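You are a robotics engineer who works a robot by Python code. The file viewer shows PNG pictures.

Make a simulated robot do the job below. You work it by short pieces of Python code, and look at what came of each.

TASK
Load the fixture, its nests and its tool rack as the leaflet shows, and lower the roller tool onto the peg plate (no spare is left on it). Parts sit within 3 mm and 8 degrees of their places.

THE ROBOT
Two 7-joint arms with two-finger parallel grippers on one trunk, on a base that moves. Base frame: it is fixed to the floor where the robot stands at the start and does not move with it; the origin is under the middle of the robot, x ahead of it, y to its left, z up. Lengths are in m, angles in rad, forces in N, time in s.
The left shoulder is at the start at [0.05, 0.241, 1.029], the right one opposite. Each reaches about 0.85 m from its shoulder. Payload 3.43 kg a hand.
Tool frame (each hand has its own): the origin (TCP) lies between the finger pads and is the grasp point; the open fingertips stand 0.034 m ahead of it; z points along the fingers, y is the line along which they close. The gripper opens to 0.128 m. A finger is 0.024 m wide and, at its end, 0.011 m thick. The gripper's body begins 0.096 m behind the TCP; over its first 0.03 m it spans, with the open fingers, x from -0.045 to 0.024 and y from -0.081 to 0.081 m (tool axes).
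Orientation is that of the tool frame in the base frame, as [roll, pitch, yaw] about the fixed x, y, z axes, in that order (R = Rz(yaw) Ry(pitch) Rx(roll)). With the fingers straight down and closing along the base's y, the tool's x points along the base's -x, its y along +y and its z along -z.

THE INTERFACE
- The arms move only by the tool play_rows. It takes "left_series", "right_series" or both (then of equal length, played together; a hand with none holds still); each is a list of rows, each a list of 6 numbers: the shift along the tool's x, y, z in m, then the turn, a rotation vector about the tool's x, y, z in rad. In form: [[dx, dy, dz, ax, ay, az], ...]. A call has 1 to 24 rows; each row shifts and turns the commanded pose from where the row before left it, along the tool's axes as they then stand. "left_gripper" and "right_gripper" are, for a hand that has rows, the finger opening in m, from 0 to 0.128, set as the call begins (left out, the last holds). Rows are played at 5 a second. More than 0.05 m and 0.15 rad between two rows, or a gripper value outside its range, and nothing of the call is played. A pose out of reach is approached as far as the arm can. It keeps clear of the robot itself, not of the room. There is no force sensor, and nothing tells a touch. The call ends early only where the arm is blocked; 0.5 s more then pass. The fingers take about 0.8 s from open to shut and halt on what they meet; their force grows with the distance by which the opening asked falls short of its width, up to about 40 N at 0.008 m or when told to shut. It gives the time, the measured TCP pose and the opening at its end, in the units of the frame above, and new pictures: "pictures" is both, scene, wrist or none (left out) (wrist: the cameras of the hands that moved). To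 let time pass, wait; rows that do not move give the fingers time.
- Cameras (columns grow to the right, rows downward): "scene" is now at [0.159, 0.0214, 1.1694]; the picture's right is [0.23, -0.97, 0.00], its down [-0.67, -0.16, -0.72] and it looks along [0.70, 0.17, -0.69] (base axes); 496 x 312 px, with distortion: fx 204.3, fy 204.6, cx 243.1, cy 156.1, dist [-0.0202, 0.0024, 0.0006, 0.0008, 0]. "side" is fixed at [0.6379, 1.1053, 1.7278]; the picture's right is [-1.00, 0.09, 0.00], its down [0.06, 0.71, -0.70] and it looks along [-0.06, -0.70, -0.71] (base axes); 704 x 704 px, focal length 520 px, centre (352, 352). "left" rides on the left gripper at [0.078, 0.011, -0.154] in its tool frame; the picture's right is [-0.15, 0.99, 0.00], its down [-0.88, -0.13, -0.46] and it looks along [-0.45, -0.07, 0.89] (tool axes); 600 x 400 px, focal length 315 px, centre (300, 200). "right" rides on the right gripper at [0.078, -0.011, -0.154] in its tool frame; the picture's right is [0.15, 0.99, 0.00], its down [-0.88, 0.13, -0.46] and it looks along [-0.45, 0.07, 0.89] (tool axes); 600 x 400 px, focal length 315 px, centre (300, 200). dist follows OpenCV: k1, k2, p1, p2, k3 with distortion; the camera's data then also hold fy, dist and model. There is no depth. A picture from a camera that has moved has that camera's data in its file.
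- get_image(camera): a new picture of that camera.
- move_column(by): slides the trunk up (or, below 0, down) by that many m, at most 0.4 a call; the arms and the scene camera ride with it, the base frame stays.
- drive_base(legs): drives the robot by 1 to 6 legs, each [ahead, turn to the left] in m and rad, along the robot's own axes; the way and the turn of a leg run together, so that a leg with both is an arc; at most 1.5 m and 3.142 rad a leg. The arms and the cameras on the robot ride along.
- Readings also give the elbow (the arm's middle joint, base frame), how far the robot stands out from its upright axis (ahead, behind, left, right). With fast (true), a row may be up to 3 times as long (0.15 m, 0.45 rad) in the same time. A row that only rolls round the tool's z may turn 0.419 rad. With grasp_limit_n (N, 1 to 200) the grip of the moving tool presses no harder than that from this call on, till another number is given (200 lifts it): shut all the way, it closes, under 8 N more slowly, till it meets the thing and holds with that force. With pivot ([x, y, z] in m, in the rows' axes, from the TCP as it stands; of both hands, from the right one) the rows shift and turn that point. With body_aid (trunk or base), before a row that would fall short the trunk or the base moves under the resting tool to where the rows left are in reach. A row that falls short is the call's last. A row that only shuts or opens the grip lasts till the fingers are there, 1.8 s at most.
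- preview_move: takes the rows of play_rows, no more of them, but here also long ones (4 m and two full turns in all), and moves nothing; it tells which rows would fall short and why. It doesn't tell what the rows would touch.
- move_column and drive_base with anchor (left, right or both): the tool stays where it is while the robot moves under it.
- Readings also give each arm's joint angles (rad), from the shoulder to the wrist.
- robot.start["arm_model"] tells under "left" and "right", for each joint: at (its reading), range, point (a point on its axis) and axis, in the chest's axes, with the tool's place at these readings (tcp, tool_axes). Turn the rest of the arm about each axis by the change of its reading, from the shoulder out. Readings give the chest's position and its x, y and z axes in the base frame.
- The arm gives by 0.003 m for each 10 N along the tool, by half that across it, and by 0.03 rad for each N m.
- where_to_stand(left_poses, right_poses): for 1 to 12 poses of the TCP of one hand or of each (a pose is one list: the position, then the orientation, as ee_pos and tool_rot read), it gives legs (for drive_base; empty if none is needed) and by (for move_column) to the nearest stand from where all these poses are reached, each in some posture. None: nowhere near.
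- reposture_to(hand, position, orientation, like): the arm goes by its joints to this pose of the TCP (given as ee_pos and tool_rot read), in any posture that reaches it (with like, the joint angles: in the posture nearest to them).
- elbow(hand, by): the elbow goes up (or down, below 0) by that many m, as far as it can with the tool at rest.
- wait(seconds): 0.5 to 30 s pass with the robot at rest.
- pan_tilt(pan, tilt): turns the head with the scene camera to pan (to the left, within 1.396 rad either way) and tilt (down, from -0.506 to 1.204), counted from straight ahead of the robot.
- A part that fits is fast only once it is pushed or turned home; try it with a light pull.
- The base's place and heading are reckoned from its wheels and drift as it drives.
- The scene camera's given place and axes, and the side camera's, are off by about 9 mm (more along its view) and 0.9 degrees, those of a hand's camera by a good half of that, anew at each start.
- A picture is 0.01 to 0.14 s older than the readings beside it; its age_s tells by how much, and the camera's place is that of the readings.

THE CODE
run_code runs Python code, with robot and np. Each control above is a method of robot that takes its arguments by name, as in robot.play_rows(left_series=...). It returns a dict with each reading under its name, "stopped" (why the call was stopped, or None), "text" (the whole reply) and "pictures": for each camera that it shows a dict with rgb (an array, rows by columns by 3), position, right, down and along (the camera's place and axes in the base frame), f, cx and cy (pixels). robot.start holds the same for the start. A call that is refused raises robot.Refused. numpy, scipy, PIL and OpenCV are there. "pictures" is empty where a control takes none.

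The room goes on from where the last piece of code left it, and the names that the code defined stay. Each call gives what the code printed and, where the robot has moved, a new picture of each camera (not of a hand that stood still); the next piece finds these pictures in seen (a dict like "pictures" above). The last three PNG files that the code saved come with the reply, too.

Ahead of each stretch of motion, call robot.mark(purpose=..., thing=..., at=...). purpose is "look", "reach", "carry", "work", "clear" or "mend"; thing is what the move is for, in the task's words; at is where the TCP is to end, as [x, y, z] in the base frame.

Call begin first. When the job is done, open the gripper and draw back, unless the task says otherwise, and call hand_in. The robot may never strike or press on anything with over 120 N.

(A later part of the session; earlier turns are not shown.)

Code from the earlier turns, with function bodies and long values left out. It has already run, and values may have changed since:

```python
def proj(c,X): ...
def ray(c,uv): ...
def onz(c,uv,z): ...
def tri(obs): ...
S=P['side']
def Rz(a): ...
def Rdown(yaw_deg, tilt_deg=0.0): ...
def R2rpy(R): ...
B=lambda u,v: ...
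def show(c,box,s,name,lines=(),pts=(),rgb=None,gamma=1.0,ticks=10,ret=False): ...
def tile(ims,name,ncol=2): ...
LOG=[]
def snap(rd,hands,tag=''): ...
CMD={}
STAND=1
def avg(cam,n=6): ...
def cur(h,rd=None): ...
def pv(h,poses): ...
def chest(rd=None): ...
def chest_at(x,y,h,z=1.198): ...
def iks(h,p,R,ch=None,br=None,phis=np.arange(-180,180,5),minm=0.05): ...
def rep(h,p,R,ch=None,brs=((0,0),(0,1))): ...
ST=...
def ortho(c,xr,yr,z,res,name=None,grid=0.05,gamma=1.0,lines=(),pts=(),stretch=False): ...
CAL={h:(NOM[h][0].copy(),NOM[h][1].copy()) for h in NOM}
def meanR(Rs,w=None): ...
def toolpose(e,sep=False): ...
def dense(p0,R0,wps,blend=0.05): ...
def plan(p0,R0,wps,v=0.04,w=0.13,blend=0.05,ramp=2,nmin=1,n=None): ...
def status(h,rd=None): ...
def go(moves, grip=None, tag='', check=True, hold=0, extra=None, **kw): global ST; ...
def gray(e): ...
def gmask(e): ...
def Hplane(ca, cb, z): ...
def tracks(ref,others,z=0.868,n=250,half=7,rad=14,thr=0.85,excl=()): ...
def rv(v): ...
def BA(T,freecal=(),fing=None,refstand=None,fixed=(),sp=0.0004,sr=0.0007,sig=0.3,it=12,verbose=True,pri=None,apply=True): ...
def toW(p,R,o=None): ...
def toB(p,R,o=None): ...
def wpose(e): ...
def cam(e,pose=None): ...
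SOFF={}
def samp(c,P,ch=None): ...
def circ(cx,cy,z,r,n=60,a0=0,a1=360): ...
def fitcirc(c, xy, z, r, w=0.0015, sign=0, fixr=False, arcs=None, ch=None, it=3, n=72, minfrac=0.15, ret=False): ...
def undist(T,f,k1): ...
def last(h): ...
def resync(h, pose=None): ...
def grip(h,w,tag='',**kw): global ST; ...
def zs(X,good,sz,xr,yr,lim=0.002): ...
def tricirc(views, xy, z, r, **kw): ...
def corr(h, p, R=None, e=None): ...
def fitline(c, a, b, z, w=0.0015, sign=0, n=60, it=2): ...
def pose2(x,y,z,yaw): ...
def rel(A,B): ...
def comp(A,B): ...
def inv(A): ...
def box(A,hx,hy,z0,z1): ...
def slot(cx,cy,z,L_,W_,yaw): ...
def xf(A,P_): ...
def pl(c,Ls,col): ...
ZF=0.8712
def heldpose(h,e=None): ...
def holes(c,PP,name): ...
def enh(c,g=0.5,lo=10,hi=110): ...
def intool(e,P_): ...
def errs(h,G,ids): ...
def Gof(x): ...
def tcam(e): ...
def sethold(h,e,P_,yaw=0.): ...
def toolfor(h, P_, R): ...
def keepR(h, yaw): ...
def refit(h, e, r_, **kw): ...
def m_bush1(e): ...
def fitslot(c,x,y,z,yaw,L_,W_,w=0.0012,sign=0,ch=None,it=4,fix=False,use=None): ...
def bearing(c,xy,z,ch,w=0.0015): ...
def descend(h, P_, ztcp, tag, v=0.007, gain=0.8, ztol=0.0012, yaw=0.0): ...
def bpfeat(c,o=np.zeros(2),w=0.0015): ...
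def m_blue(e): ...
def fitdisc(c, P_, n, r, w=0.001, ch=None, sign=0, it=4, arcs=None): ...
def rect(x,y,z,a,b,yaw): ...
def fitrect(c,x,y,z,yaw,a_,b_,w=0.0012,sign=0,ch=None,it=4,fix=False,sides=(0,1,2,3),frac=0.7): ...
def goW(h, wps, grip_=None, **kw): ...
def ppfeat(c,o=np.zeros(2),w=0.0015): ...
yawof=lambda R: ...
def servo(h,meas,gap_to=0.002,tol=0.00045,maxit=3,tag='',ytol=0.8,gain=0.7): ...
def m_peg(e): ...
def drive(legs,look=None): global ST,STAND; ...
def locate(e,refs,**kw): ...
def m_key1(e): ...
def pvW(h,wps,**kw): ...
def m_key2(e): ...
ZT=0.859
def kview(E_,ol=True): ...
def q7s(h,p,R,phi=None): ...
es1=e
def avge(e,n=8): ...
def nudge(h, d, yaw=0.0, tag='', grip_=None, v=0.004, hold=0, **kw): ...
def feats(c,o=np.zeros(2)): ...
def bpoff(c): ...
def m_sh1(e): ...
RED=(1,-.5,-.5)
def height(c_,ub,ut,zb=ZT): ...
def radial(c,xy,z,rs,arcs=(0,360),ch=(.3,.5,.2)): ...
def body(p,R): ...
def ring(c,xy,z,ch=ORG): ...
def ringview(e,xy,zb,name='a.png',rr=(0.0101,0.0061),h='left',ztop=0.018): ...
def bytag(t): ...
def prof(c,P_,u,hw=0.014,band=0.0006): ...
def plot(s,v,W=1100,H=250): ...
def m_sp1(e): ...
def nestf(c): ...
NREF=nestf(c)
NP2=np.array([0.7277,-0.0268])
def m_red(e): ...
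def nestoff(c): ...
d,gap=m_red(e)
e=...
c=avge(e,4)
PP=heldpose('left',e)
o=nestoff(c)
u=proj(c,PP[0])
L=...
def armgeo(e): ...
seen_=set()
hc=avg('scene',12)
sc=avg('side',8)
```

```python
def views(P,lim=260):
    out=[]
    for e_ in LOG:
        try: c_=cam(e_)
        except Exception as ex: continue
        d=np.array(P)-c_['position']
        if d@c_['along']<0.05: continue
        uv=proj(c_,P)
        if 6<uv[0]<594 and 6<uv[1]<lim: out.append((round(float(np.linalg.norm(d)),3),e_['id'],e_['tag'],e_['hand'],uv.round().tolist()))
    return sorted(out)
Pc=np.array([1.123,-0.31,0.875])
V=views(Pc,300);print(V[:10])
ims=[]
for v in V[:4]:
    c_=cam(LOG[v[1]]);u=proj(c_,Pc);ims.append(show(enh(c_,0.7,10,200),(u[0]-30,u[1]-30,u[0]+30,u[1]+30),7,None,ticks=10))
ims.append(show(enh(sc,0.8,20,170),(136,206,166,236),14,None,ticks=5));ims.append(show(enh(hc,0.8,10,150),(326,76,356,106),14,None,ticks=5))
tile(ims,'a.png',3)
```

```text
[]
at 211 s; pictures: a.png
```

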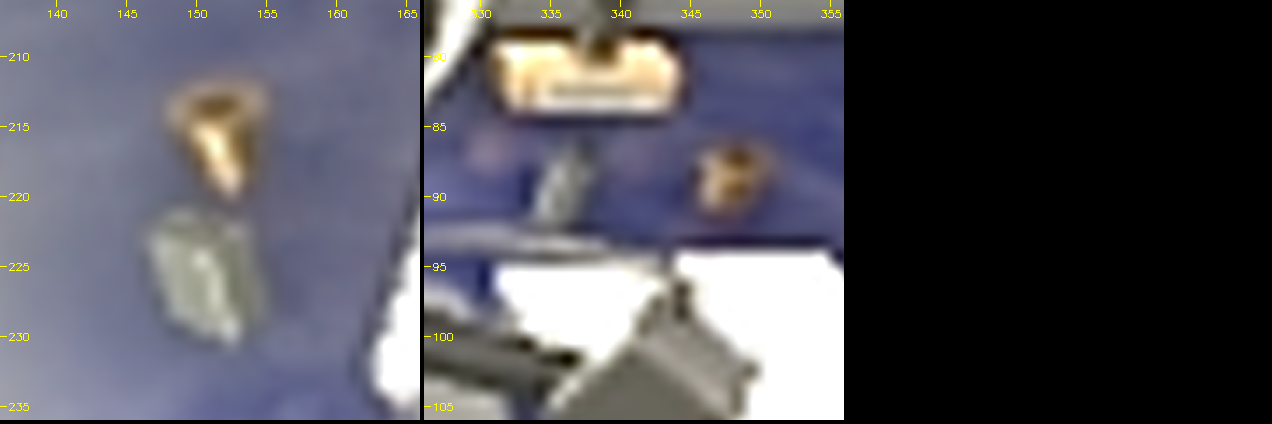

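```python
def lsh(x,y,h,s=1): return np.array([x,y])+Rz(np.radians(h))[:2,:2]@[0.05,0.2412*s]
FH=np.array([0.781,0.2124]);NRH=np.array([0.698,0.2158]);SK=np.array([0.767,0.319])
def tp(P_,yaw,tilt,off=(0,0,0.03)):
    R_=Rdown(yaw,tilt);return np.array(P_)-R_@off,R_
for h_ in (-50,-60,-70,-80):
  for ys in (-0.16,-0.22):
    s=lsh(0,0,h_);ch=chest_at(0.158,ys-s[1],h_,1.2);print('heading',h_,'base y %.3f'%(ys-s[1]),'shoulder',lsh(0.158,ys-s[1],h_))
    for nm,(p,R_) in [('bush2',tp([0.81,-0.242,0.874],200,0)),('far',tp([*FH,0.9],240,0)),('bush3',tp([1.132,-0.367,0.874],-12,-40)),('near',tp([*NRH,0.9],50,-40)),('near2',tp([*NRH,0.9],90,-40)),('sock90',tp([*SK,0.92],88,-40)),('sock0',tp([*SK,0.92],-2,-40))]:
        print('   %-7s'%nm,rep('left',p,R_,ch))
```

```text
heading -50 base y -0.277 shoulder [ 0.3749 -0.16  ]
   bush2   d=0.447 az=  39 (0, 0) -125..-20 80..125 | (0, 1) -120..-50 80..125
   far     d=0.552 az=  93 (0, 0) -150..-20 115..150 | (0, 1) -105..-70 115..150
   bush3   d=0.626 az=  34 (0, 0) - | (0, 1) -
   near    d=0.339 az=  99 (0, 0) -165..-20 115..165 | (0, 1) -145..-20 115..140
   near2   d=0.394 az=  82 (0, 0) -180..-120 -45..-45 -35..-5 110..125 155..175 | (0, 1) -180..-5 110..115 165..175
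   sock90  d=0.500 az=  89 (0, 0) -180..-45 -25..-10 110..175 | (0, 1) -180..-10 110..120 170..175
   sock0   d=0.538 az= 115 (0, 0) -180..-140 -90..-65 125..175 | (0, 1) -180..-165 -90..-65 125..175
heading -50 base y -0.337 shoulder [ 0.3749 -0.22  ]
   bush2   d=0.440 az=  47 (0, 0) -125..-15 90..125 | (0, 1) -125..-35 -5..-5 90..125
   far     d=0.594 az=  97 (0, 0) -180..-35 120..175 | (0, 1) 120..160
   bush3   d=0.613 az=  39 (0, 0) - | (0, 1) -
   near    d=0.384 az= 105 (0, 0) -170..-25 115..160 | (0, 1) -140..-25 115..150
   near2   d=0.429 az=  89 (0, 0) -180..-130 -45..-10 110..175 | (0, 1) -180..-10 110..120 170..175
   sock90  d=0.539 az=  94 (0, 0) -180..-45 -20..-20 110..175 | (0, 1) -180..-20 110..120 175..175
   sock0   d=0.593 az= 118 (0, 0) -180..-180 -100..-85 135..175 | (0, 1) -180..-180 -100..-85 135..175
heading -60 base y -0.237 shoulder [ 0.3919 -0.16  ]
   bush2   d=0.430 az=  49 (0, 0) -125..-15 90..125 | (0, 1) -125..-45 -10..0 90..125
   far     d=0.540 az= 104 (0, 0) -140..-40 125..140 | (0, 1) -120..-55 125..140
   bush3   d=0.610 az=  43 (0, 0) 35..150 | (0, 1) -160..-45 35..150
   near    d=0.328 az= 111 (0, 0) -165..-30 115..165 | (0, 1) -140..-30 115..145
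   near2   d=0.381 az=  94 (0, 0) -180..-130 -40..-15 110..120 160..175 | (0, 1) -180..-15 110..115 165..175
   sock90  d=0.487 az= 100 (0, 0) -180..-110 -70..-45 -25..-25 115..175 | (0, 1) -180..-25 115..120 170..175
   sock0   d=0.532 az= 127 (0, 0) -180..-175 -85..-85 125..175 | (0, 1) -180..-175 -85..-85 125..175
heading -60 base y -0.297 shoulder [ 0.3919 -0.22  ]
   bush2   d=0.423 az=  57 (0, 0) -125..-10 10..25 95..125 | (0, 1) -125..-30 -5..25 95..125
   far     d=0.583 az= 108 (0, 0) -180..-145 -90..-70 130..175 | (0, 1) 130..160
   bush3   d=0.596 az=  49 (0, 0) -150..-40 40..140 | (0, 1) -150..-40 40..155
   near    d=0.375 az= 117 (0, 0) -170..-40 115..160 | (0, 1) -135..-40 115..150
   near2   d=0.416 az= 101 (0, 0) -180..-135 -60..-60 -40..-25 115..175 | (0, 1) -180..-25 115..120 170..175
   sock90  d=0.527 az= 105 (0, 0) -180..-45 115..175 | (0, 1) -180..-35 115..120 175..175
   sock0   d=0.587 az= 129 (0, 0) -110..-100 140..170 | (0, 1) -110..-100 140..170
heading -70 base y -0.196 shoulder [ 0.4018 -0.16  ]
   bush2   d=0.421 az=  59 (0, 0) -125..-10 10..20 95..125 | (0, 1) -125..-40 -10..20 95..125
   far     d=0.533 az= 114 (0, 0) -140..-60 130..140 | (0, 1) -130..-60 130..140
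   bush3   d=0.601 az=  53 (0, 0) -115..-45 40..165 | (0, 1) -160..-40 40..150
   near    d=0.322 az= 123 (0, 0) -170..-45 115..165 | (0, 1) -140..-45 115..145
   near2   d=0.373 az= 105 (0, 0) -180..-135 -70..-25 115..120 160..175 | (0, 1) -180..-40 -30..-25 115..115 165..175
   sock90  d=0.479 az= 111 (0, 0) -180..-120 -60..-45 120..175 | (0, 1) -180..-40 120..120 170..175
   sock0   d=0.528 az= 138 (0, 0) -105..-95 130..170 | (0, 1) -105..-95 130..170
heading -70 base y -0.256 shoulder [ 0.4018 -0.22  ]
   bush2   d=0.413 az=  67 (0, 0) -125..-10 10..10 105..125 | (0, 1) -125..-30 -5..10 105..125
   far     d=0.576 az= 119 (0, 0) -180..-180 -95..-90 140..175 | (0, 1) -95..-90 140..160
   bush3   d=0.587 az=  59 (0, 0) -155..-35 45..150 | (0, 1) -150..-35 45..150
   near    d=0.370 az= 129 (0, 0) -170..-55 115..155 | (0, 1) -135..-55 115..155
   near2   d=0.409 az= 112 (0, 0) -180..-140 -80..-35 115..175 | (0, 1) -180..-35 115..120 170..175
   sock90  d=0.520 az= 116 (0, 0) -180..-115 -70..-55 120..175 | (0, 1) -180..-55 120..120 175..175
   sock0   d=0.584 az= 140 (0, 0) -120..-115 150..160 | (0, 1) -120..-115 150..160
heading -80 base y -0.153 shoulder [ 0.4042 -0.16  ]
   bush2   d=0.418 az=  69 (0, 0) -125..-10 10..10 105..125 | (0, 1) -125..-40 -10..10 105..125
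   far     d=0.531 az= 125 (0, 0) 135..140 | (0, 1) 135..140
   bush3   d=0.599 az=  63 (0, 0) -120..-40 40..165 | (0, 1) -160..-40 40..150
   near    d=0.321 az= 133 (0, 0) -170..-145 -110..-55 115..165 | (0, 1) -110..-55 115..145
   near2   d=0.371 az= 115 (0, 0) -180..-135 -70..-35 115..120 160..175 | (0, 1) -180..-40 115..115 165..175
   sock90  d=0.478 az= 121 (0, 0) -180..-125 -60..-60 120..175 | (0, 1) -180..-60 120..120 170..175
   sock0   d=0.527 az= 148 (0, 0) -115..-100 130..160 | (0, 1) -115..-100 130..160
heading -80 base y -0.213 shoulder [ 0.4042 -0.22  ]
   bush2   d=0.411 az=  77 (0, 0) -125..-10 110..125 | (0, 1) -125..-25 -5..0 110..125
   far     d=0.575 az= 129 (0, 0) -110..-105 145..170 | (0, 1) -110..-105 145..160
   bush3   d=0.584 az=  69 (0, 0) -155..-30 55..150 | (0, 1) -150..-30 55..150
   near    d=0.369 az= 139 (0, 0) -85..-70 115..155 | (0, 1) -85..-70 115..155
   near2   d=0.407 az= 122 (0, 0) -180..-140 -80..-50 115..175 | (0, 1) -180..-50 115..120 170..175
   sock90  d=0.518 az= 126 (0, 0) -180..-170 125..175 | (0, 1) -180..-170 -80..-80 175..175
   sock0   d=0.583 az= 151 (0, 0) -125..-125 155..155 | (0, 1) 155..155
at 211 s; pictures: none, as the robot has not moved
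```

```python
def rob(p,yaw,tilt=0.,rd=None):
    cp,cR=chest(rd or ST);a=np.arctan2(cR[1,0],cR[0,0]);return np.r_[cp[:2],0]+Rz(a)@np.array(p,float),Rz(a)@Rdown(yaw,tilt)
pp,Rp=rob([0.35,0.236,1.06],268.5)
robot.mark(purpose='clear',thing='red bearing',at=list(pp))
err_=grip('left',0.035,'red released');c=avge(err_,6)
pc,Rc=CMD['left']
e=go({'left':[(pc+[0,0,0.10],Rc,0.05),(pp,Rp)]},tag='left parked',v=0.04)
b=bearing(c,NP2,ZF+0.004,RED);print(b,nestoff(c))
u=proj(c,np.r_[NP2,ZF]);show(enh(c,0.8,10,220),(u[0]-70,u[1]-60,u[0]+50,u[1]+30),9,'a.png',ticks=10)
c=avge(e,6);show(c,(0,0,600,300),2,'b.png',ticks=50)
for uv,z in [((598,118),0.86),((622,240),0),((682,322),0),((640,216),0),((475,135),0.86)]: print(uv,onz(S,uv,z))
```

```text
left t=211.5 pos [ 0.7297 -0.0231  0.907 ] err mm [3.5 0.1 1.7] mrad [-5.   0.3  2.8] open 0.0351 q [ 1.61  0.84 -1.81  1.39  1.64 -1.37  2.76] el [0.69 0.27 1.2 ] stop None
left t=214.1 pos [0.5542 0.0758 1.0626] err mm [2.4 1.8 1.8] mrad [-6.3 -0.   0.7] open 0.0351 q [ 1.94  1.06 -1.64  2.19  1.87 -1.67  2.68] el [0.68 0.34 1.26] stop None
     [[0.38, -0.16], [0.18, -0.27], [0.05, -0.46], [-0.5, -0.2]]
(array([ 0.7284, -0.0275,  0.0118,  0.0001]), array([ 0.7285, -0.0275,  0.014 ,  0.0001])) [ 0.0002 -0.0003]
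(598, 118) [-0.5816 -1.0287  0.86  ]
(622, 240) [-1.177  -1.3757  0.    ]
(682, 322) [-1.1493 -0.6548  0.    ]
(640, 216) [-1.4096 -1.6245  0.    ]
(475, 135) [-0.0247 -0.9062  0.86  ]
at 214 s; pictures: scene, left, side, a.png, b.png
```

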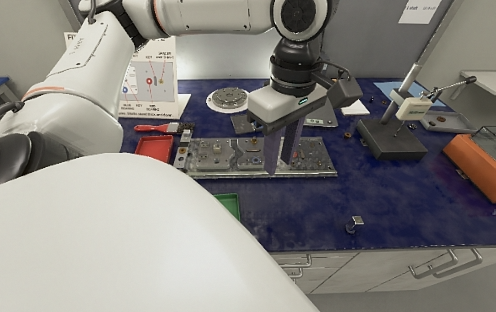

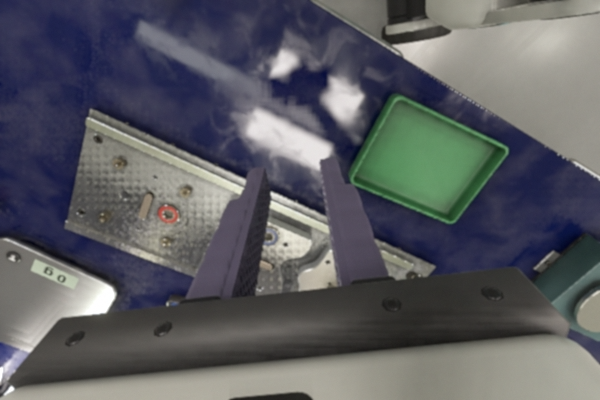

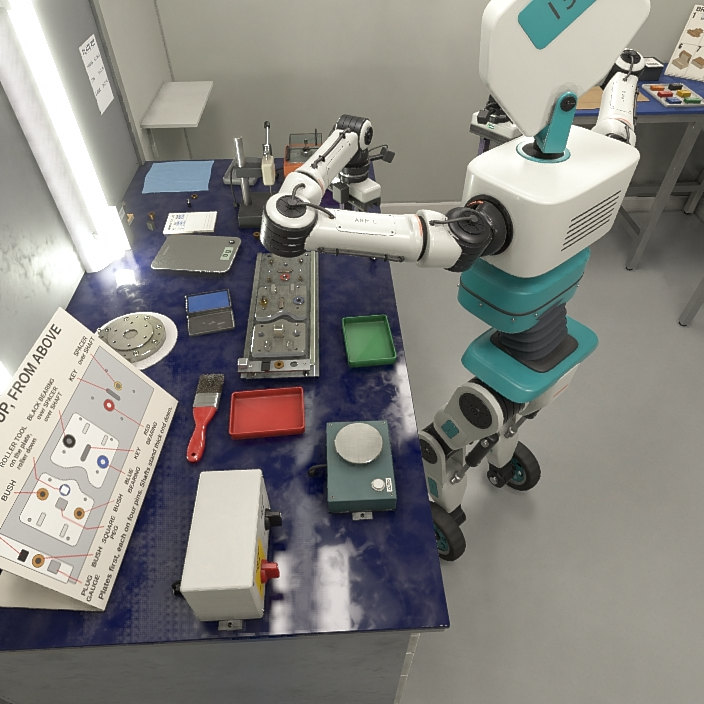

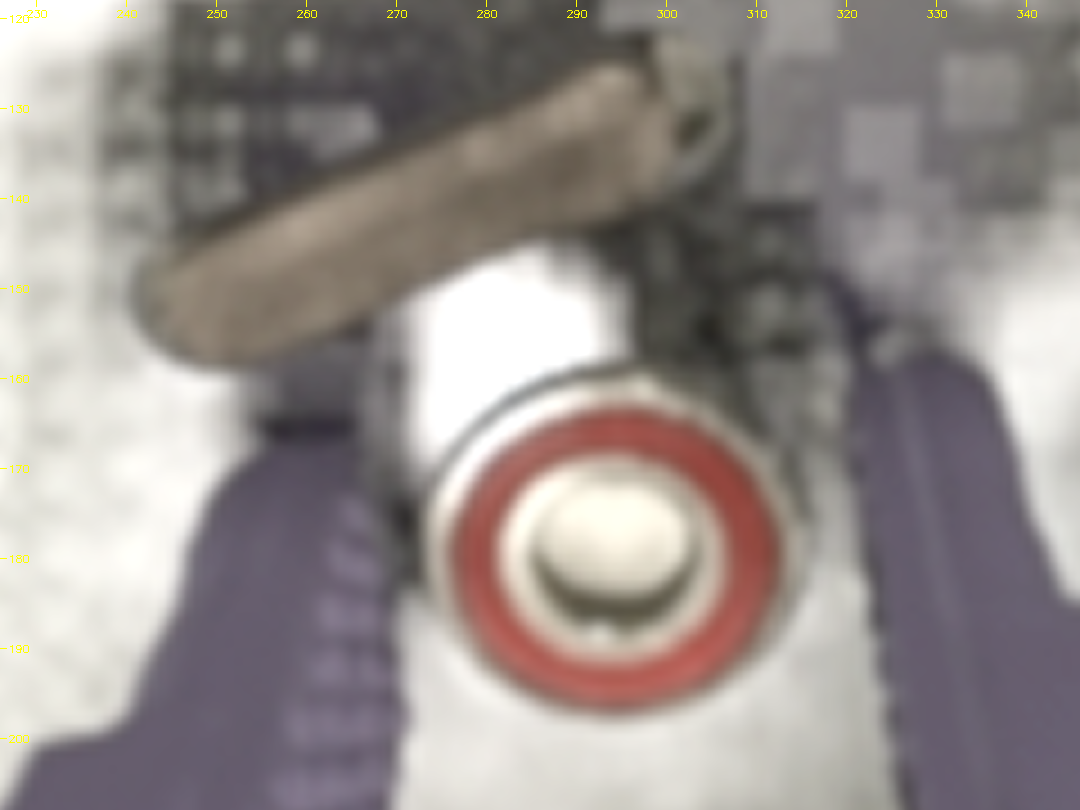

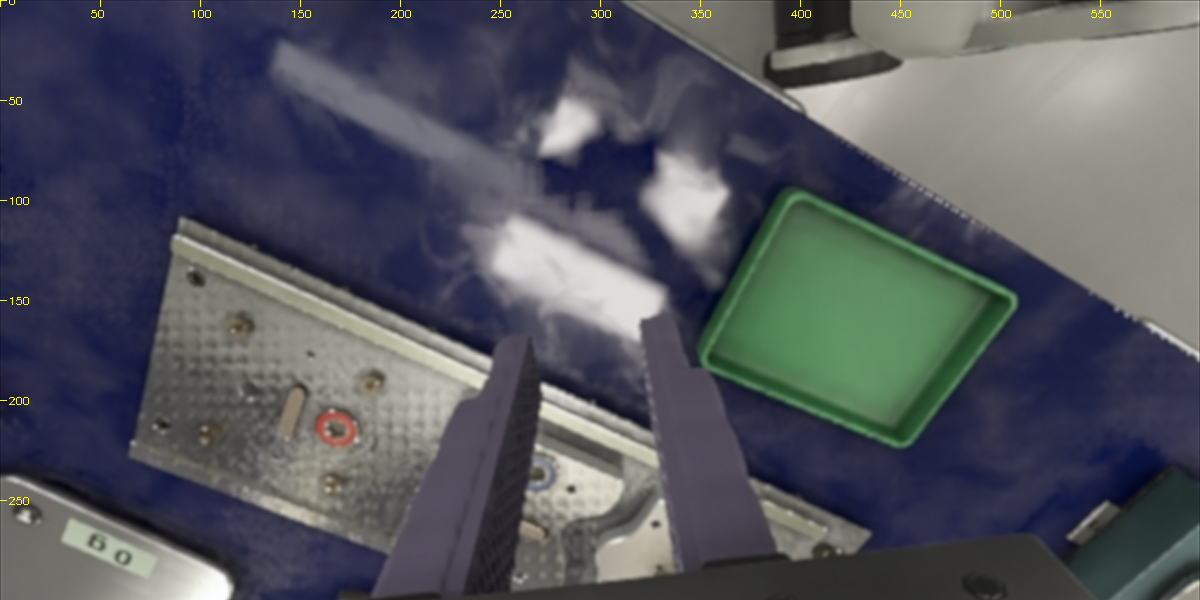

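```python
vs=[cam(err_),cam(bytag('red over nest')),cam(es1),c]
for z in (0.002,0.004,0.006):
    print(z,[np.round(fitslot(c_,0.729,-0.0565,ZF+z,-2.4,0.040,0.0094,w=0.001,ch=(1,0,-1),sign=-1)[:5]*[1000,1000,1,1000,1000],1).tolist() for c_ in vs])
print([np.round(nestf(c_)['hA'][:2]*1000,1) for c_ in vs])
print(tricirc([cam(err_),c],NP2,ZF+0.003,0.012,w=0.001,ch=RED,sign=-1))
u=proj(c,[0.729,-0.045,ZF]);show(c,(u[0]-40,u[1]-28,u[0]+40,u[1]+28),14,'a.png',ticks=10)
```

```text
0.002 [[729.8, -56.5, -2.2, 39.3, 9.6], [730.1, -56.4, -2.7, 39.7, 9.3], [728.9, -56.2, -2.5, 38.8, 9.7], [729.6, -56.5, -3.0, 40.1, 9.9]]
0.004 [[729.3, -57.0, -2.1, 38.9, 9.5], [729.7, -56.8, -2.7, 39.3, 9.2], [729.3, -56.4, -2.5, 38.5, 9.6], [728.2, -55.9, -3.0, 39.9, 9.9]]
0.006 [[728.9, -57.5, -2.2, 38.5, 9.4], [729.3, -57.1, -3.3, 39.0, 9.2], [729.7, -56.7, -2.4, 38.3, 9.6], [717.1, -54.9, -2.9, 58.8, 9.8]]
[array([769.6, -58.7]), array([769.3, -58.6]), array([769.2, -58.5]), array([767.9, -58.5])]
(array([ 0.7286, -0.0272,  0.8742,  0.0122]), [array([ 0. , -0.1]), array([0. , 0.1])])
at 214 s; pictures: a.png
```

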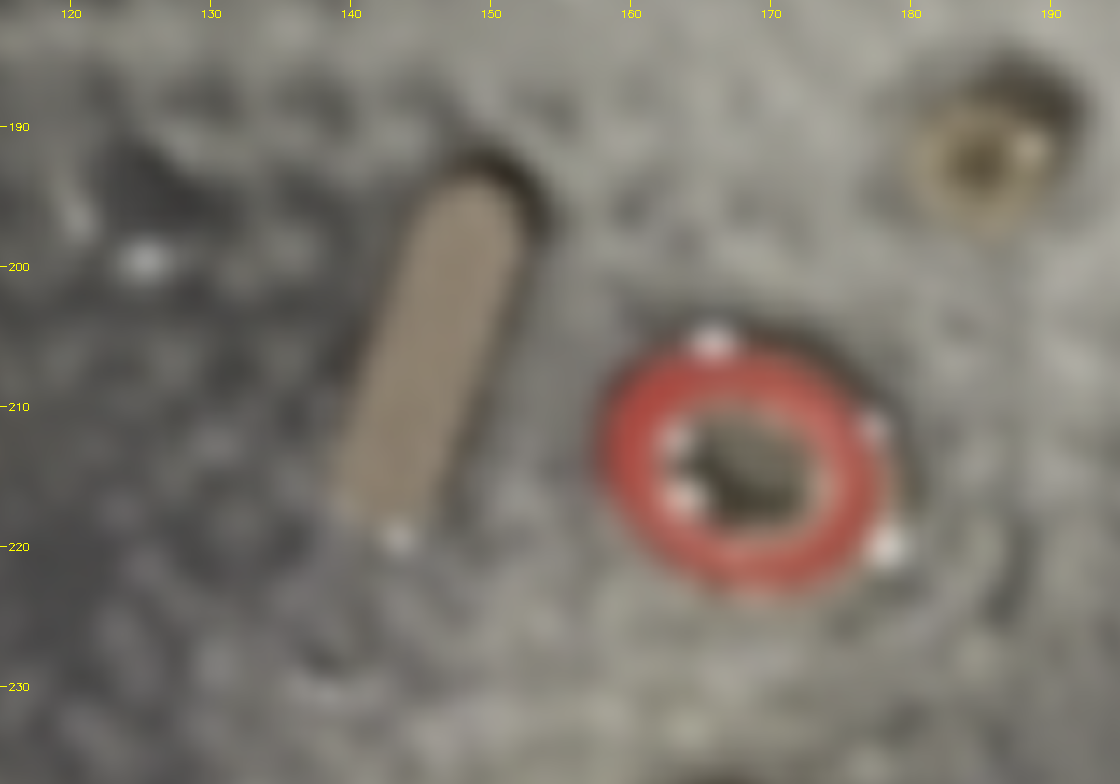

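```python
def basew(rd=None):
    x,y,h=(rd or ST)['robot x, y, heading'];o=SOFF[STAND];p=Rz(o[2])[:2,:2]@[x,y]+o[:2];return np.r_[p,h+o[2]]
B=basew();print(B)
T=np.array([0.153,-0.166]);d=T-B[:2];a=np.arctan2(d[1],d[0])
robot.mark(purpose='reach',thing='plug gauge',at=[0.442,-0.671,0.93])
es=drive([[0,a-B[2]],[np.linalg.norm(d),0],[0,np.radians(0)-a]],look=(-0.6,0.8))
print(basew(),ST['trunk travel left (down, up)'])
tile([es['left']['rgb'],es['right']['rgb']],'a.png')
hc=avg('scene',8);show(hc,(0,0,496,312),2.4,'b.png',ticks=50)
```

```text
[ 0.1573  0.2199 -0.9621]
stopped in leg 2: the robot was blocked; the commanded pose is now the measured one [0.1588, 0.2127, -1.569] [0.1552, 0.2102, 1.1997] [0.416, 0.28, 0.562, 0.562] 220.5
left t=220.5 pos [ 0.3952 -0.138   1.0617] err mm [2.  2.2 1.5] mrad [-3.6  2.2  0.9] open 0.0351 q [ 1.94  1.06 -1.64  2.19  1.87 -1.67  2.68] el [0.66 0.   1.26] stop stopped in leg 2: the robot was blocked; the commanded pose is now the measured one
right t=220.5 pos [-0.0792 -0.1373  1.0608] err mm [-1.5  6.   1.2] mrad [-1.1 -2.5 -2.3] open 0.0347 q [ 2.18  1.03 -1.9   2.19 -1.21  1.56 -0.48] el [-0.34  0.01  1.29] stop stopped in leg 2: the robot was blocked; the commanded pose is now the measured one
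[ 0.1591  0.2079 -1.5741] [-0.371, 0.03]
at 223 s; pictures: scene, right, left, side, a.png, b.png
```

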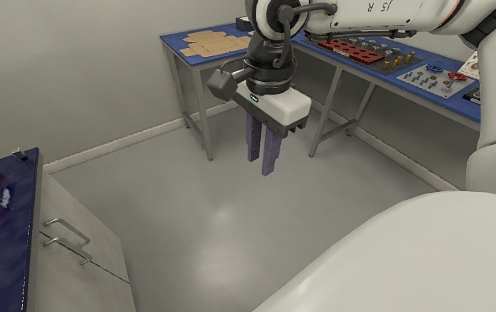

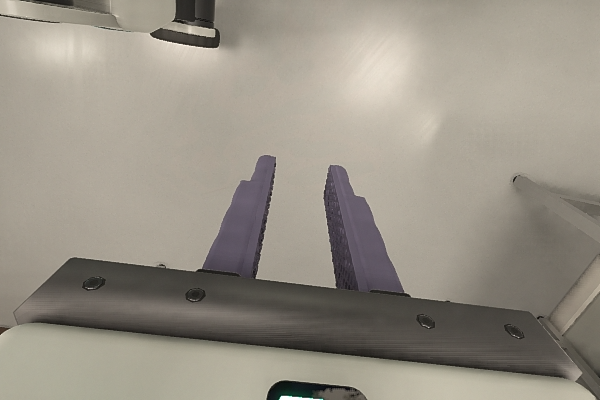

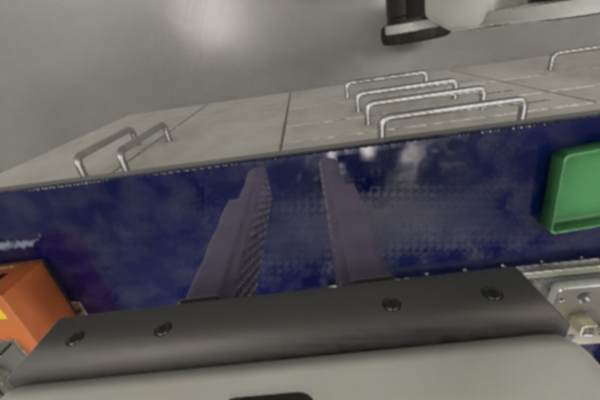

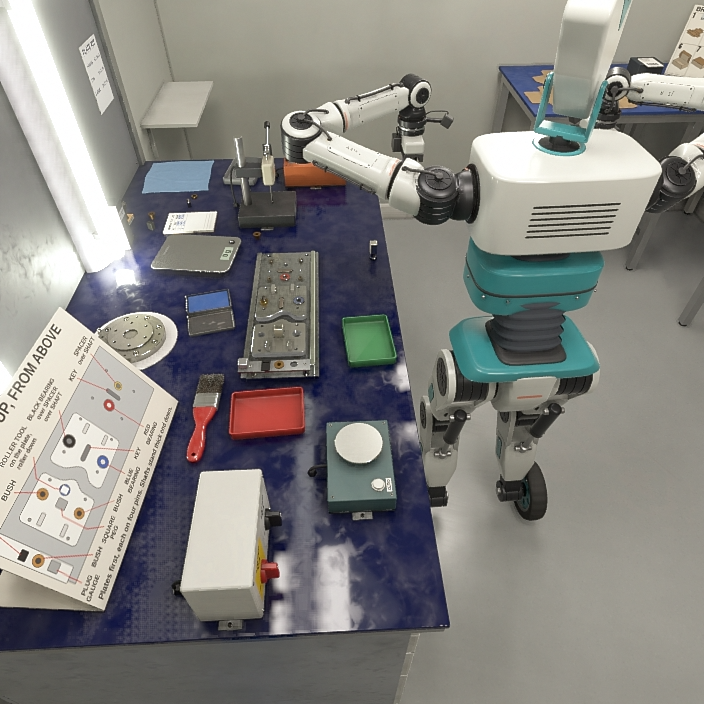

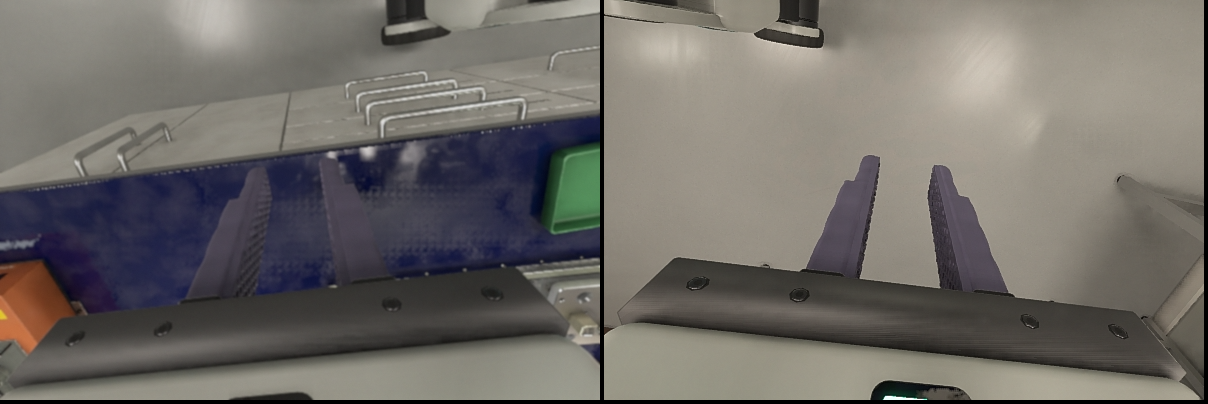

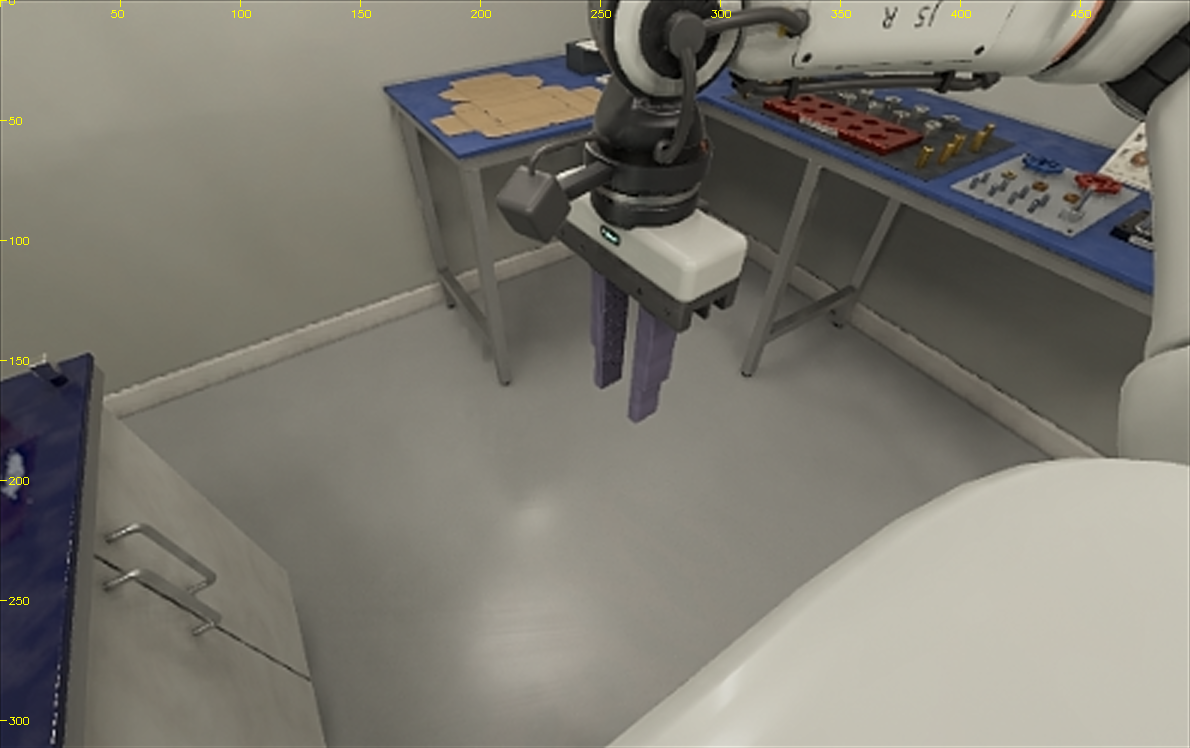

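```python
print(ST['text'])
eL,eR=es['left'],es['right'];cL=avge(eL,6);cR=avge(eR,4);print(cL['position'],cR['position'],wpose(eL)[0])
show(cL,(330,0,600,160),4.4,'a.png',ticks=10)
show(cam(bytag('left parked')),(300,0,600,200),4,'b.png',ticks=10)
sc=avg('side',6);show(sc,(380,330,620,580),4.5,'c.png',ticks=10)
```

```text
time: 220.5
left_ee_pos: [0.3952, -0.138, 1.0617]
left_tool_rot: [-3.138, -0.002, 3.121]
left_opening: 0.0351
left_joint angles: [1.944, 1.059, -1.637, 2.189, 1.868, -1.672, 2.684]
left_elbow: [0.6586, 0.0045, 1.2594]
right_ee_pos: [-0.0792, -0.1373, 1.0608]
right_tool_rot: [3.14, -0.002, 0.026]
right_opening: 0.0347
right_joint angles: [2.176, 1.03, -1.901, 2.194, -1.211, 1.555, -0.483]
right_elbow: [-0.3424, 0.0098, 1.2939]
trunk travel left (down, up): [-0.371, 0.03]
robot x, y, heading: [0.1588, 0.2127, -1.569]
stands out: [0.416, 0.28, 0.562, 0.562]
chest position: [0.1552, 0.2102, 1.1997]
chest axes: [[0.0037, -1.0, -0.0002], [1.0, 0.0037, 0.0], [0.0, -0.0002, 1.0]]
head pan, tilt: [0.902, 0.799]
stopped in leg 2: the robot was blocked; the commanded pose is now the measured one
[ 0.3098 -0.1228  1.2227] [-0.0003 -0.1245  1.2234] [ 0.3932 -0.1408  1.0618]
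at 223 s; pictures: a.png, b.png, c.png
```

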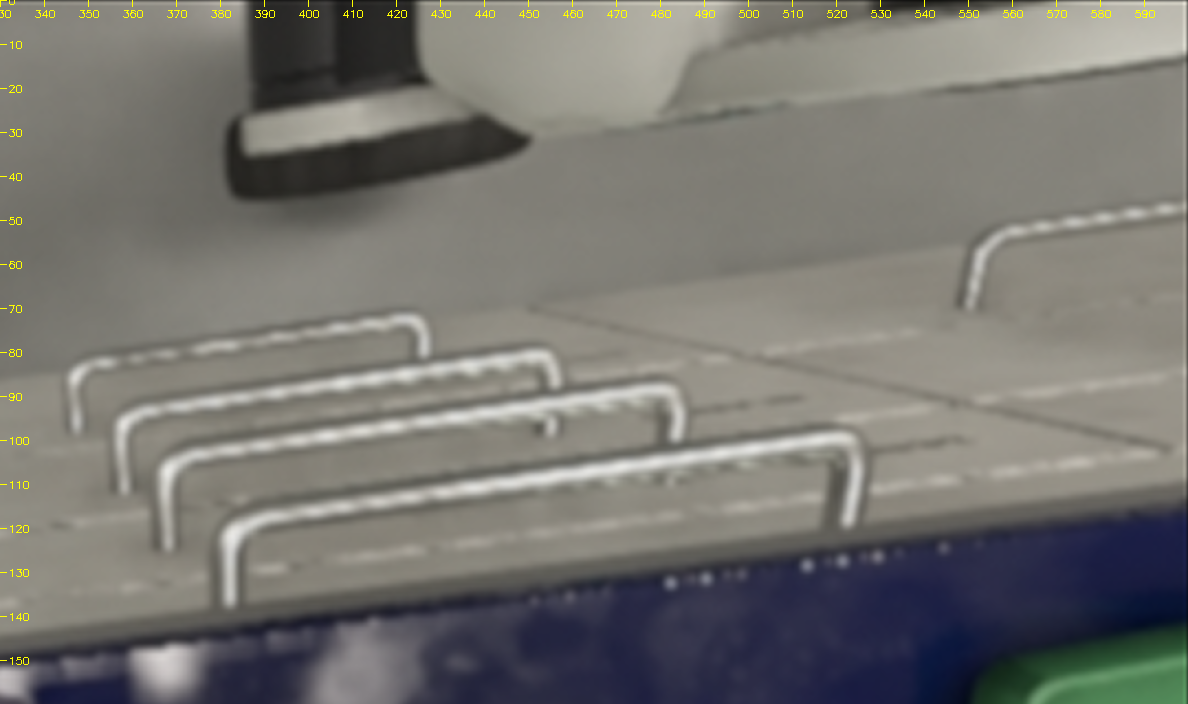

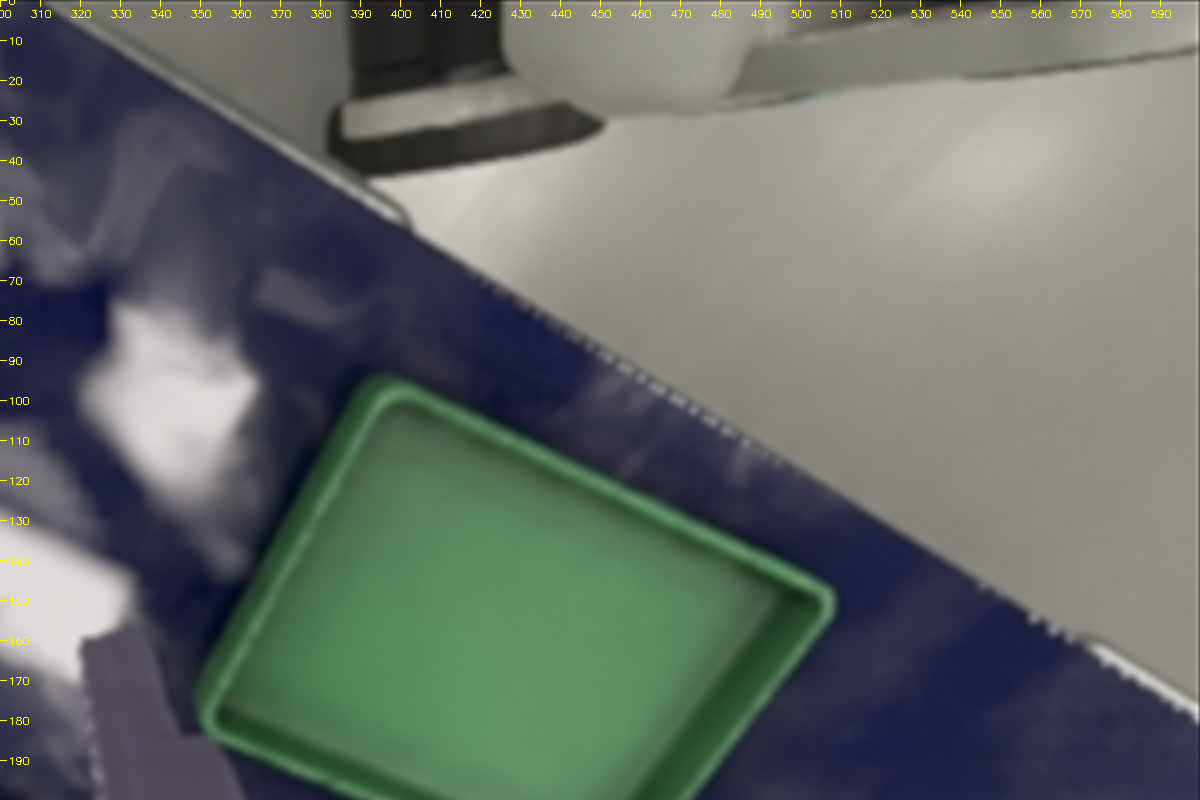

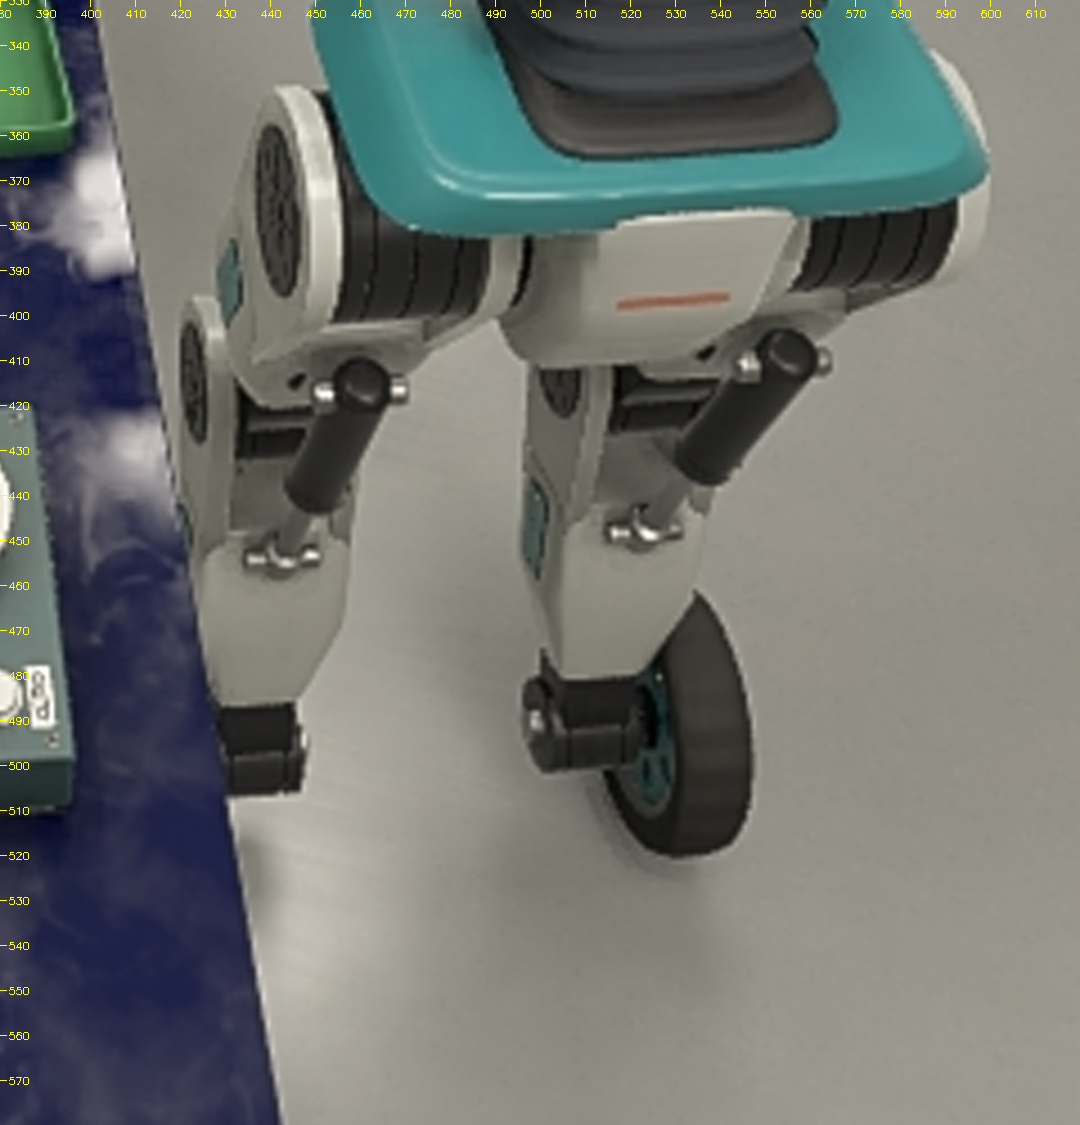

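```python
def onx(c,uv,x0,k=0.031):
    d=ray(c,uv);p=c['position'];t=(x0+k*p[1]-p[0])/(d[0]-k*d[1]);return p+t*d
print('edge',[onz(cL,uv,ZT).round(3) for uv in [(340,150),(590,119),(50,186)]])
for x0 in (0.445,0.455):
    print(x0,'handle roots',[onx(cL,uv,x0).round(3).tolist() for uv in [(347,98),(426,81),(358,112),(368,125),(382,138),(523,120),(550,70)]])
    print('   cab bottom',[onx(cL,uv,x0).round(3).tolist() for uv in [(335,85),(545,56)]])
for root,tip in [((347,98),(347,82)),((382,138),(382,118)),((550,70),(555,52))]:
    P_=onx(cL,root,0.45);print('bar',onz(cL,tip,P_[2]).round(3))
print('floor line',[onz(cL,uv,0).round(3) for uv in [(335,85),(545,56)]])
print('right wheel',[onz(sc,uv,z).round(3) for uv,z in [((547,497),0.13),((531,497),0.13),((535,520),0.03),((497,490),0.11),((448,495),0.11)]])
print('knee',onz(cL,(383,44),0.45),onz(cL,(450,31),0.45),onz(sc,(421,397),0.45))
print(robot.start['text'][-700:])
```

```text
edge [array([ 0.436, -0.097,  0.859]), array([0.448, 0.19 , 0.859]), array([ 0.42 , -0.466,  0.859])]
0.445 handle roots [[0.444, -0.042, 0.504], [0.45, 0.153, 0.436], [0.444, -0.042, 0.651], [0.444, -0.042, 0.745], [0.444, -0.037, 0.817], [0.449, 0.139, 0.822], [0.457, 0.374, 0.522]]
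   cab bottom [[0.444, -0.047, 0.284], [0.46, 0.495, 0.325]]
0.455 handle roots [[0.454, -0.036, 0.449], [0.46, 0.173, 0.377], [0.454, -0.036, 0.608], [0.454, -0.036, 0.709], [0.454, -0.031, 0.786], [0.46, 0.158, 0.792], [0.468, 0.412, 0.469]]
   cab bottom [[0.454, -0.041, 0.213], [0.472, 0.542, 0.257]]
bar [ 0.414 -0.035  0.477]
bar [ 0.422 -0.032  0.802]
bar [0.427 0.397 0.495]
floor line [array([ 0.484, -0.024,  0.   ]), array([0.515, 0.719, 0.   ])]
right wheel [array([-0.095,  0.282,  0.13 ]), array([-0.041,  0.277,  0.13 ]), array([-0.068,  0.312,  0.03 ]), array([0.059, 0.231, 0.11 ]), array([0.232, 0.235, 0.11 ])]
knee [0.3532 0.0539 0.45  ] [0.3527 0.1979 0.45  ] [0.3292 0.0721 0.45  ]
time: 0.0
left_ee_pos: [0.4226, 0.3378, 1.1452]
left_tool_rot: [3.14, 0.001, 3.14]
left_opening: 0.1278
left_joint angles: [-0.38, 2.494, 0.761, 1.23, 2.354, -1.937, 0.347]
left_elbow: [0.1583, 0.4154, 1.2602]
right_ee_pos: [0.3032, -0.0195, 1.208]
right_tool_rot: [3.14, 0.0, -3.141]
right_opening: 0.1281
right_joint angles: [2.648, 0.136, -1.665, 1.147, -0.564, 2.011, -1.941]
right_elbow: [0.1966, -0.2606, 1.3024]
trunk travel left (down, up): [-0.2, 0.201]
robot x, y, heading: [-0.0014, 0.0049, 0.005]
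stands out: [0.467, 0.28, 0.489, 0.328]
chest position: [0.0003, -0.0, 1.029]
chest axes: [[1.0, 0.0, 0.0], [0.0, 1.0, 0.0], [0.0, 0.0, 1.0]]
head pan, tilt: [0.236, 0.763]
at 223 s; pictures: none, as the robot has not moved
```

```python
cP=cam(bytag('left parked'));print(cP['position'])
print(tri([(cP,(400.5,52)),(cL,(523,100))]))
print(tri([(cP,(400.5,52)),(cL,(483,89))]))
print(tri([(cP,(400.5,52)),(cL,(425,73))]))
print(tri([(cP,(574,160)),(cL,(556,53))]))
print(hc['position'],[k for k in hc if k!='rgb'])
tile([show(cL,(55,110,195,190),6,None,ticks=10),show(hc,(20,200,120,280),6,None,ticks=10)],'a.png')
# earlier pictures that show the drawer handles
print(views([0.43,0.06,0.7])[:12])
```

```text
[0.4741 0.041  1.2228]
(array([0.4352, 0.1617, 0.7815]), [array([-0.4,  0.1]), array([ 0.4, -0.3])])
(array([0.4326, 0.184 , 0.6576]), [array([-9.2,  1.9]), array([ 8.3, -6. ])])
(array([0.4197, 0.2048, 0.4336]), [array([-23.6,  -3.9]), array([23.8, -9.9])])
(array([0.4043, 0.0596, 1.0966]), [array([-103.9, -347.5]), array([184.3, 140.6])])
[0.1051 0.0677 1.3371] ['position', 'right', 'down', 'along', 'f', 'cx', 'cy', 'fy', 'dist', 'model', 'age_s', 'sd', 'psd']
[(0.395, 47, 'at blue', 'right', [156.0, 86.0]), (0.395, 48, 'grip blue', 'right', [156.0, 86.0]), (0.409, 46, 'over blue', 'right', [160.0, 84.0]), (0.467, 24, 'toward blue bearing', 'right', [185.0, 29.0]), (0.479, 53, 'blue in', 'right', [87.0, 121.0]), (0.479, 54, 'blue slide', 'right', [87.0, 122.0]), (0.479, 55, 'blue released', 'right', [87.0, 123.0]), (0.479, 124, 'red in', 'left', [576.0, 71.0]), (0.479, 125, 'red released', 'left', [576.0, 70.0]), (0.481, 122, 'red fine', 'left', [571.0, 71.0]), (0.482, 50, 'blue fine', 'right', [88.0, 119.0]), (0.482, 51, 'blue fine', 'right', [90.0, 122.0])]
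at 223 s; pictures: a.png
```

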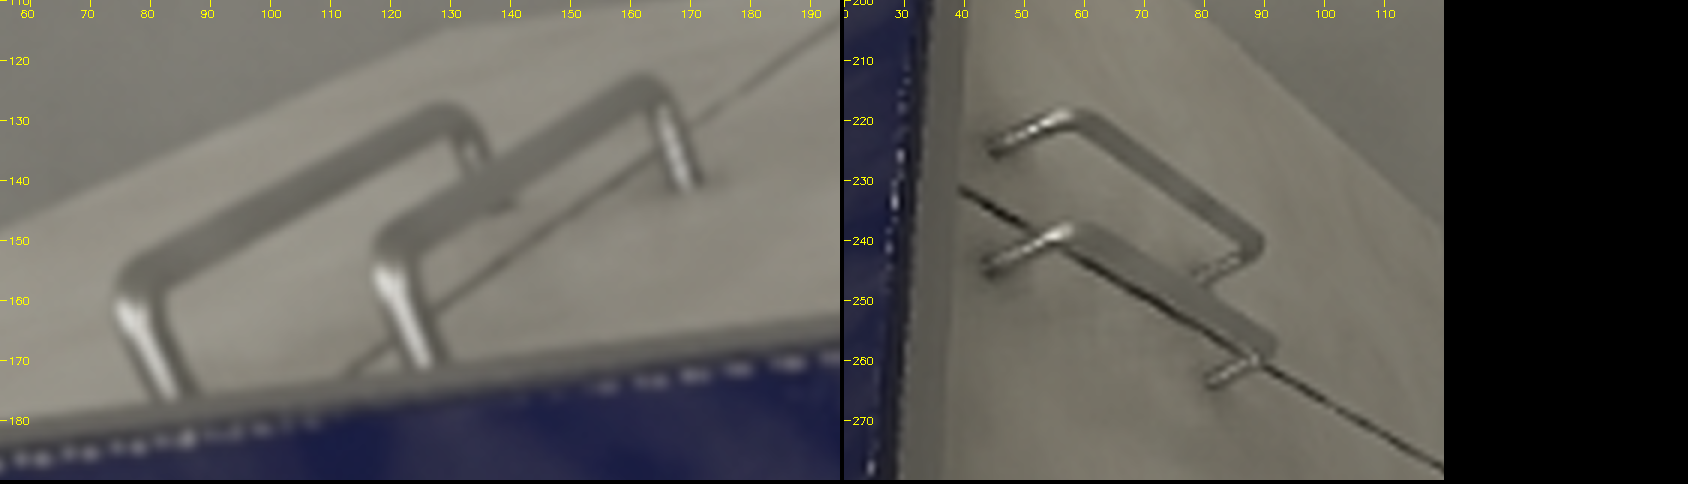

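```python
def hcw(c_):
    o=SOFF[STAND];M=Rz(o[2]);return dict(c_,position=M@np.array(c_['position'])+[o[0],o[1],0],right=M@np.array(c_['right']),down=M@np.array(c_['down']),along=M@np.array(c_['along']))
hw=hcw(hc)
for a_,b_ in [((78,156),(58.5,219.5)),((129,129),(88.5,240)),((121,149),(58.5,239)),((162,124),(91,257)),((169,141),(80,264))]:
    print(tri([(cL,a_),(hw,b_)]))
P_=onx(cL,(169,141),0.46);print(P_,onz(cL,(162,124),P_[2]))
print([onz(hw,uv,ZT).round(3) for uv in [(24,305),(31,220),(37,150)]])
print([k for k in CAL])
```

```text
(array([ 0.4105, -0.4966,  0.7562]), [array([-2.9, -0.3]), array([-0.2,  1.3])])
(array([ 0.4102, -0.5004,  0.5873]), [array([-2.9, -0.8]), array([-0.4,  1.5])])
(array([ 0.4094, -0.4196,  0.7643]), [array([-2.5, -0.5]), array([-0.4,  1.2])])
(array([ 0.412 , -0.4307,  0.5855]), [array([-2.7, -1. ]), array([-0.6,  1.7])])
(array([ 0.45  , -0.432 ,  0.5787]), [array([-2.2, -0.8]), array([-0.6,  1.5])])
[ 0.4471 -0.4164  0.6032] [ 0.412  -0.4177  0.6032]
[array([ 0.421, -0.23 ,  0.859]), array([ 0.416, -0.44 ,  0.859]), array([ 0.408, -0.746,  0.859])]
['left', 'right']
at 223 s; pictures: none, as the robot has not moved
```

```python
def wts(hand,poses):
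    L=[list(map(float,np.r_[toB(p,R_)[0],R2rpy(toB(p,R_)[1])])) for p,R_ in poses]
    r_=robot.where_to_stand(**{hand+'_poses':L})
    legs=r_.get('legs');B=basew().copy()
    if legs:
        for a,t in legs:
            if abs(t)<1e-6: B[:2]+=a*np.array([np.cos(B[2]),np.sin(B[2])])
            else: B[:2]+=a/t*np.array([np.sin(B[2]+t)-np.sin(B[2]),-np.cos(B[2]+t)+np.cos(B[2])]);B[2]+=t
    return r_['text'][-330:].replace('\n',' | '),np.round(B[:2],3),round(np.degrees(B[2]))
for t_ in (0,30,40,50):
    for hand in ('right','left'):
        print(t_,hand,wts(hand,[tp([1.132,-0.367,0.874],-15,-t_)]))
```

```text
0 right ('legs: None | by: None', array([0.159, 0.208]), -90)
0 left ('legs: None | by: None', array([0.159, 0.208]), -90)
30 right ('legs: None | by: None', array([0.159, 0.208]), -90)
30 left ('legs: None | by: None', array([0.159, 0.208]), -90)
40 right ('legs: None | by: None', array([0.159, 0.208]), -90)
40 left ('legs: [[0.45, 0.0]] | by: -0.1', array([ 0.158, -0.242]), -90)
50 right ('legs: None | by: None', array([0.159, 0.208]), -90)
50 left ('legs: [[0.45, 0.0]] | by: -0.1', array([ 0.158, -0.242]), -90)
at 223 s; pictures: scene, side
```

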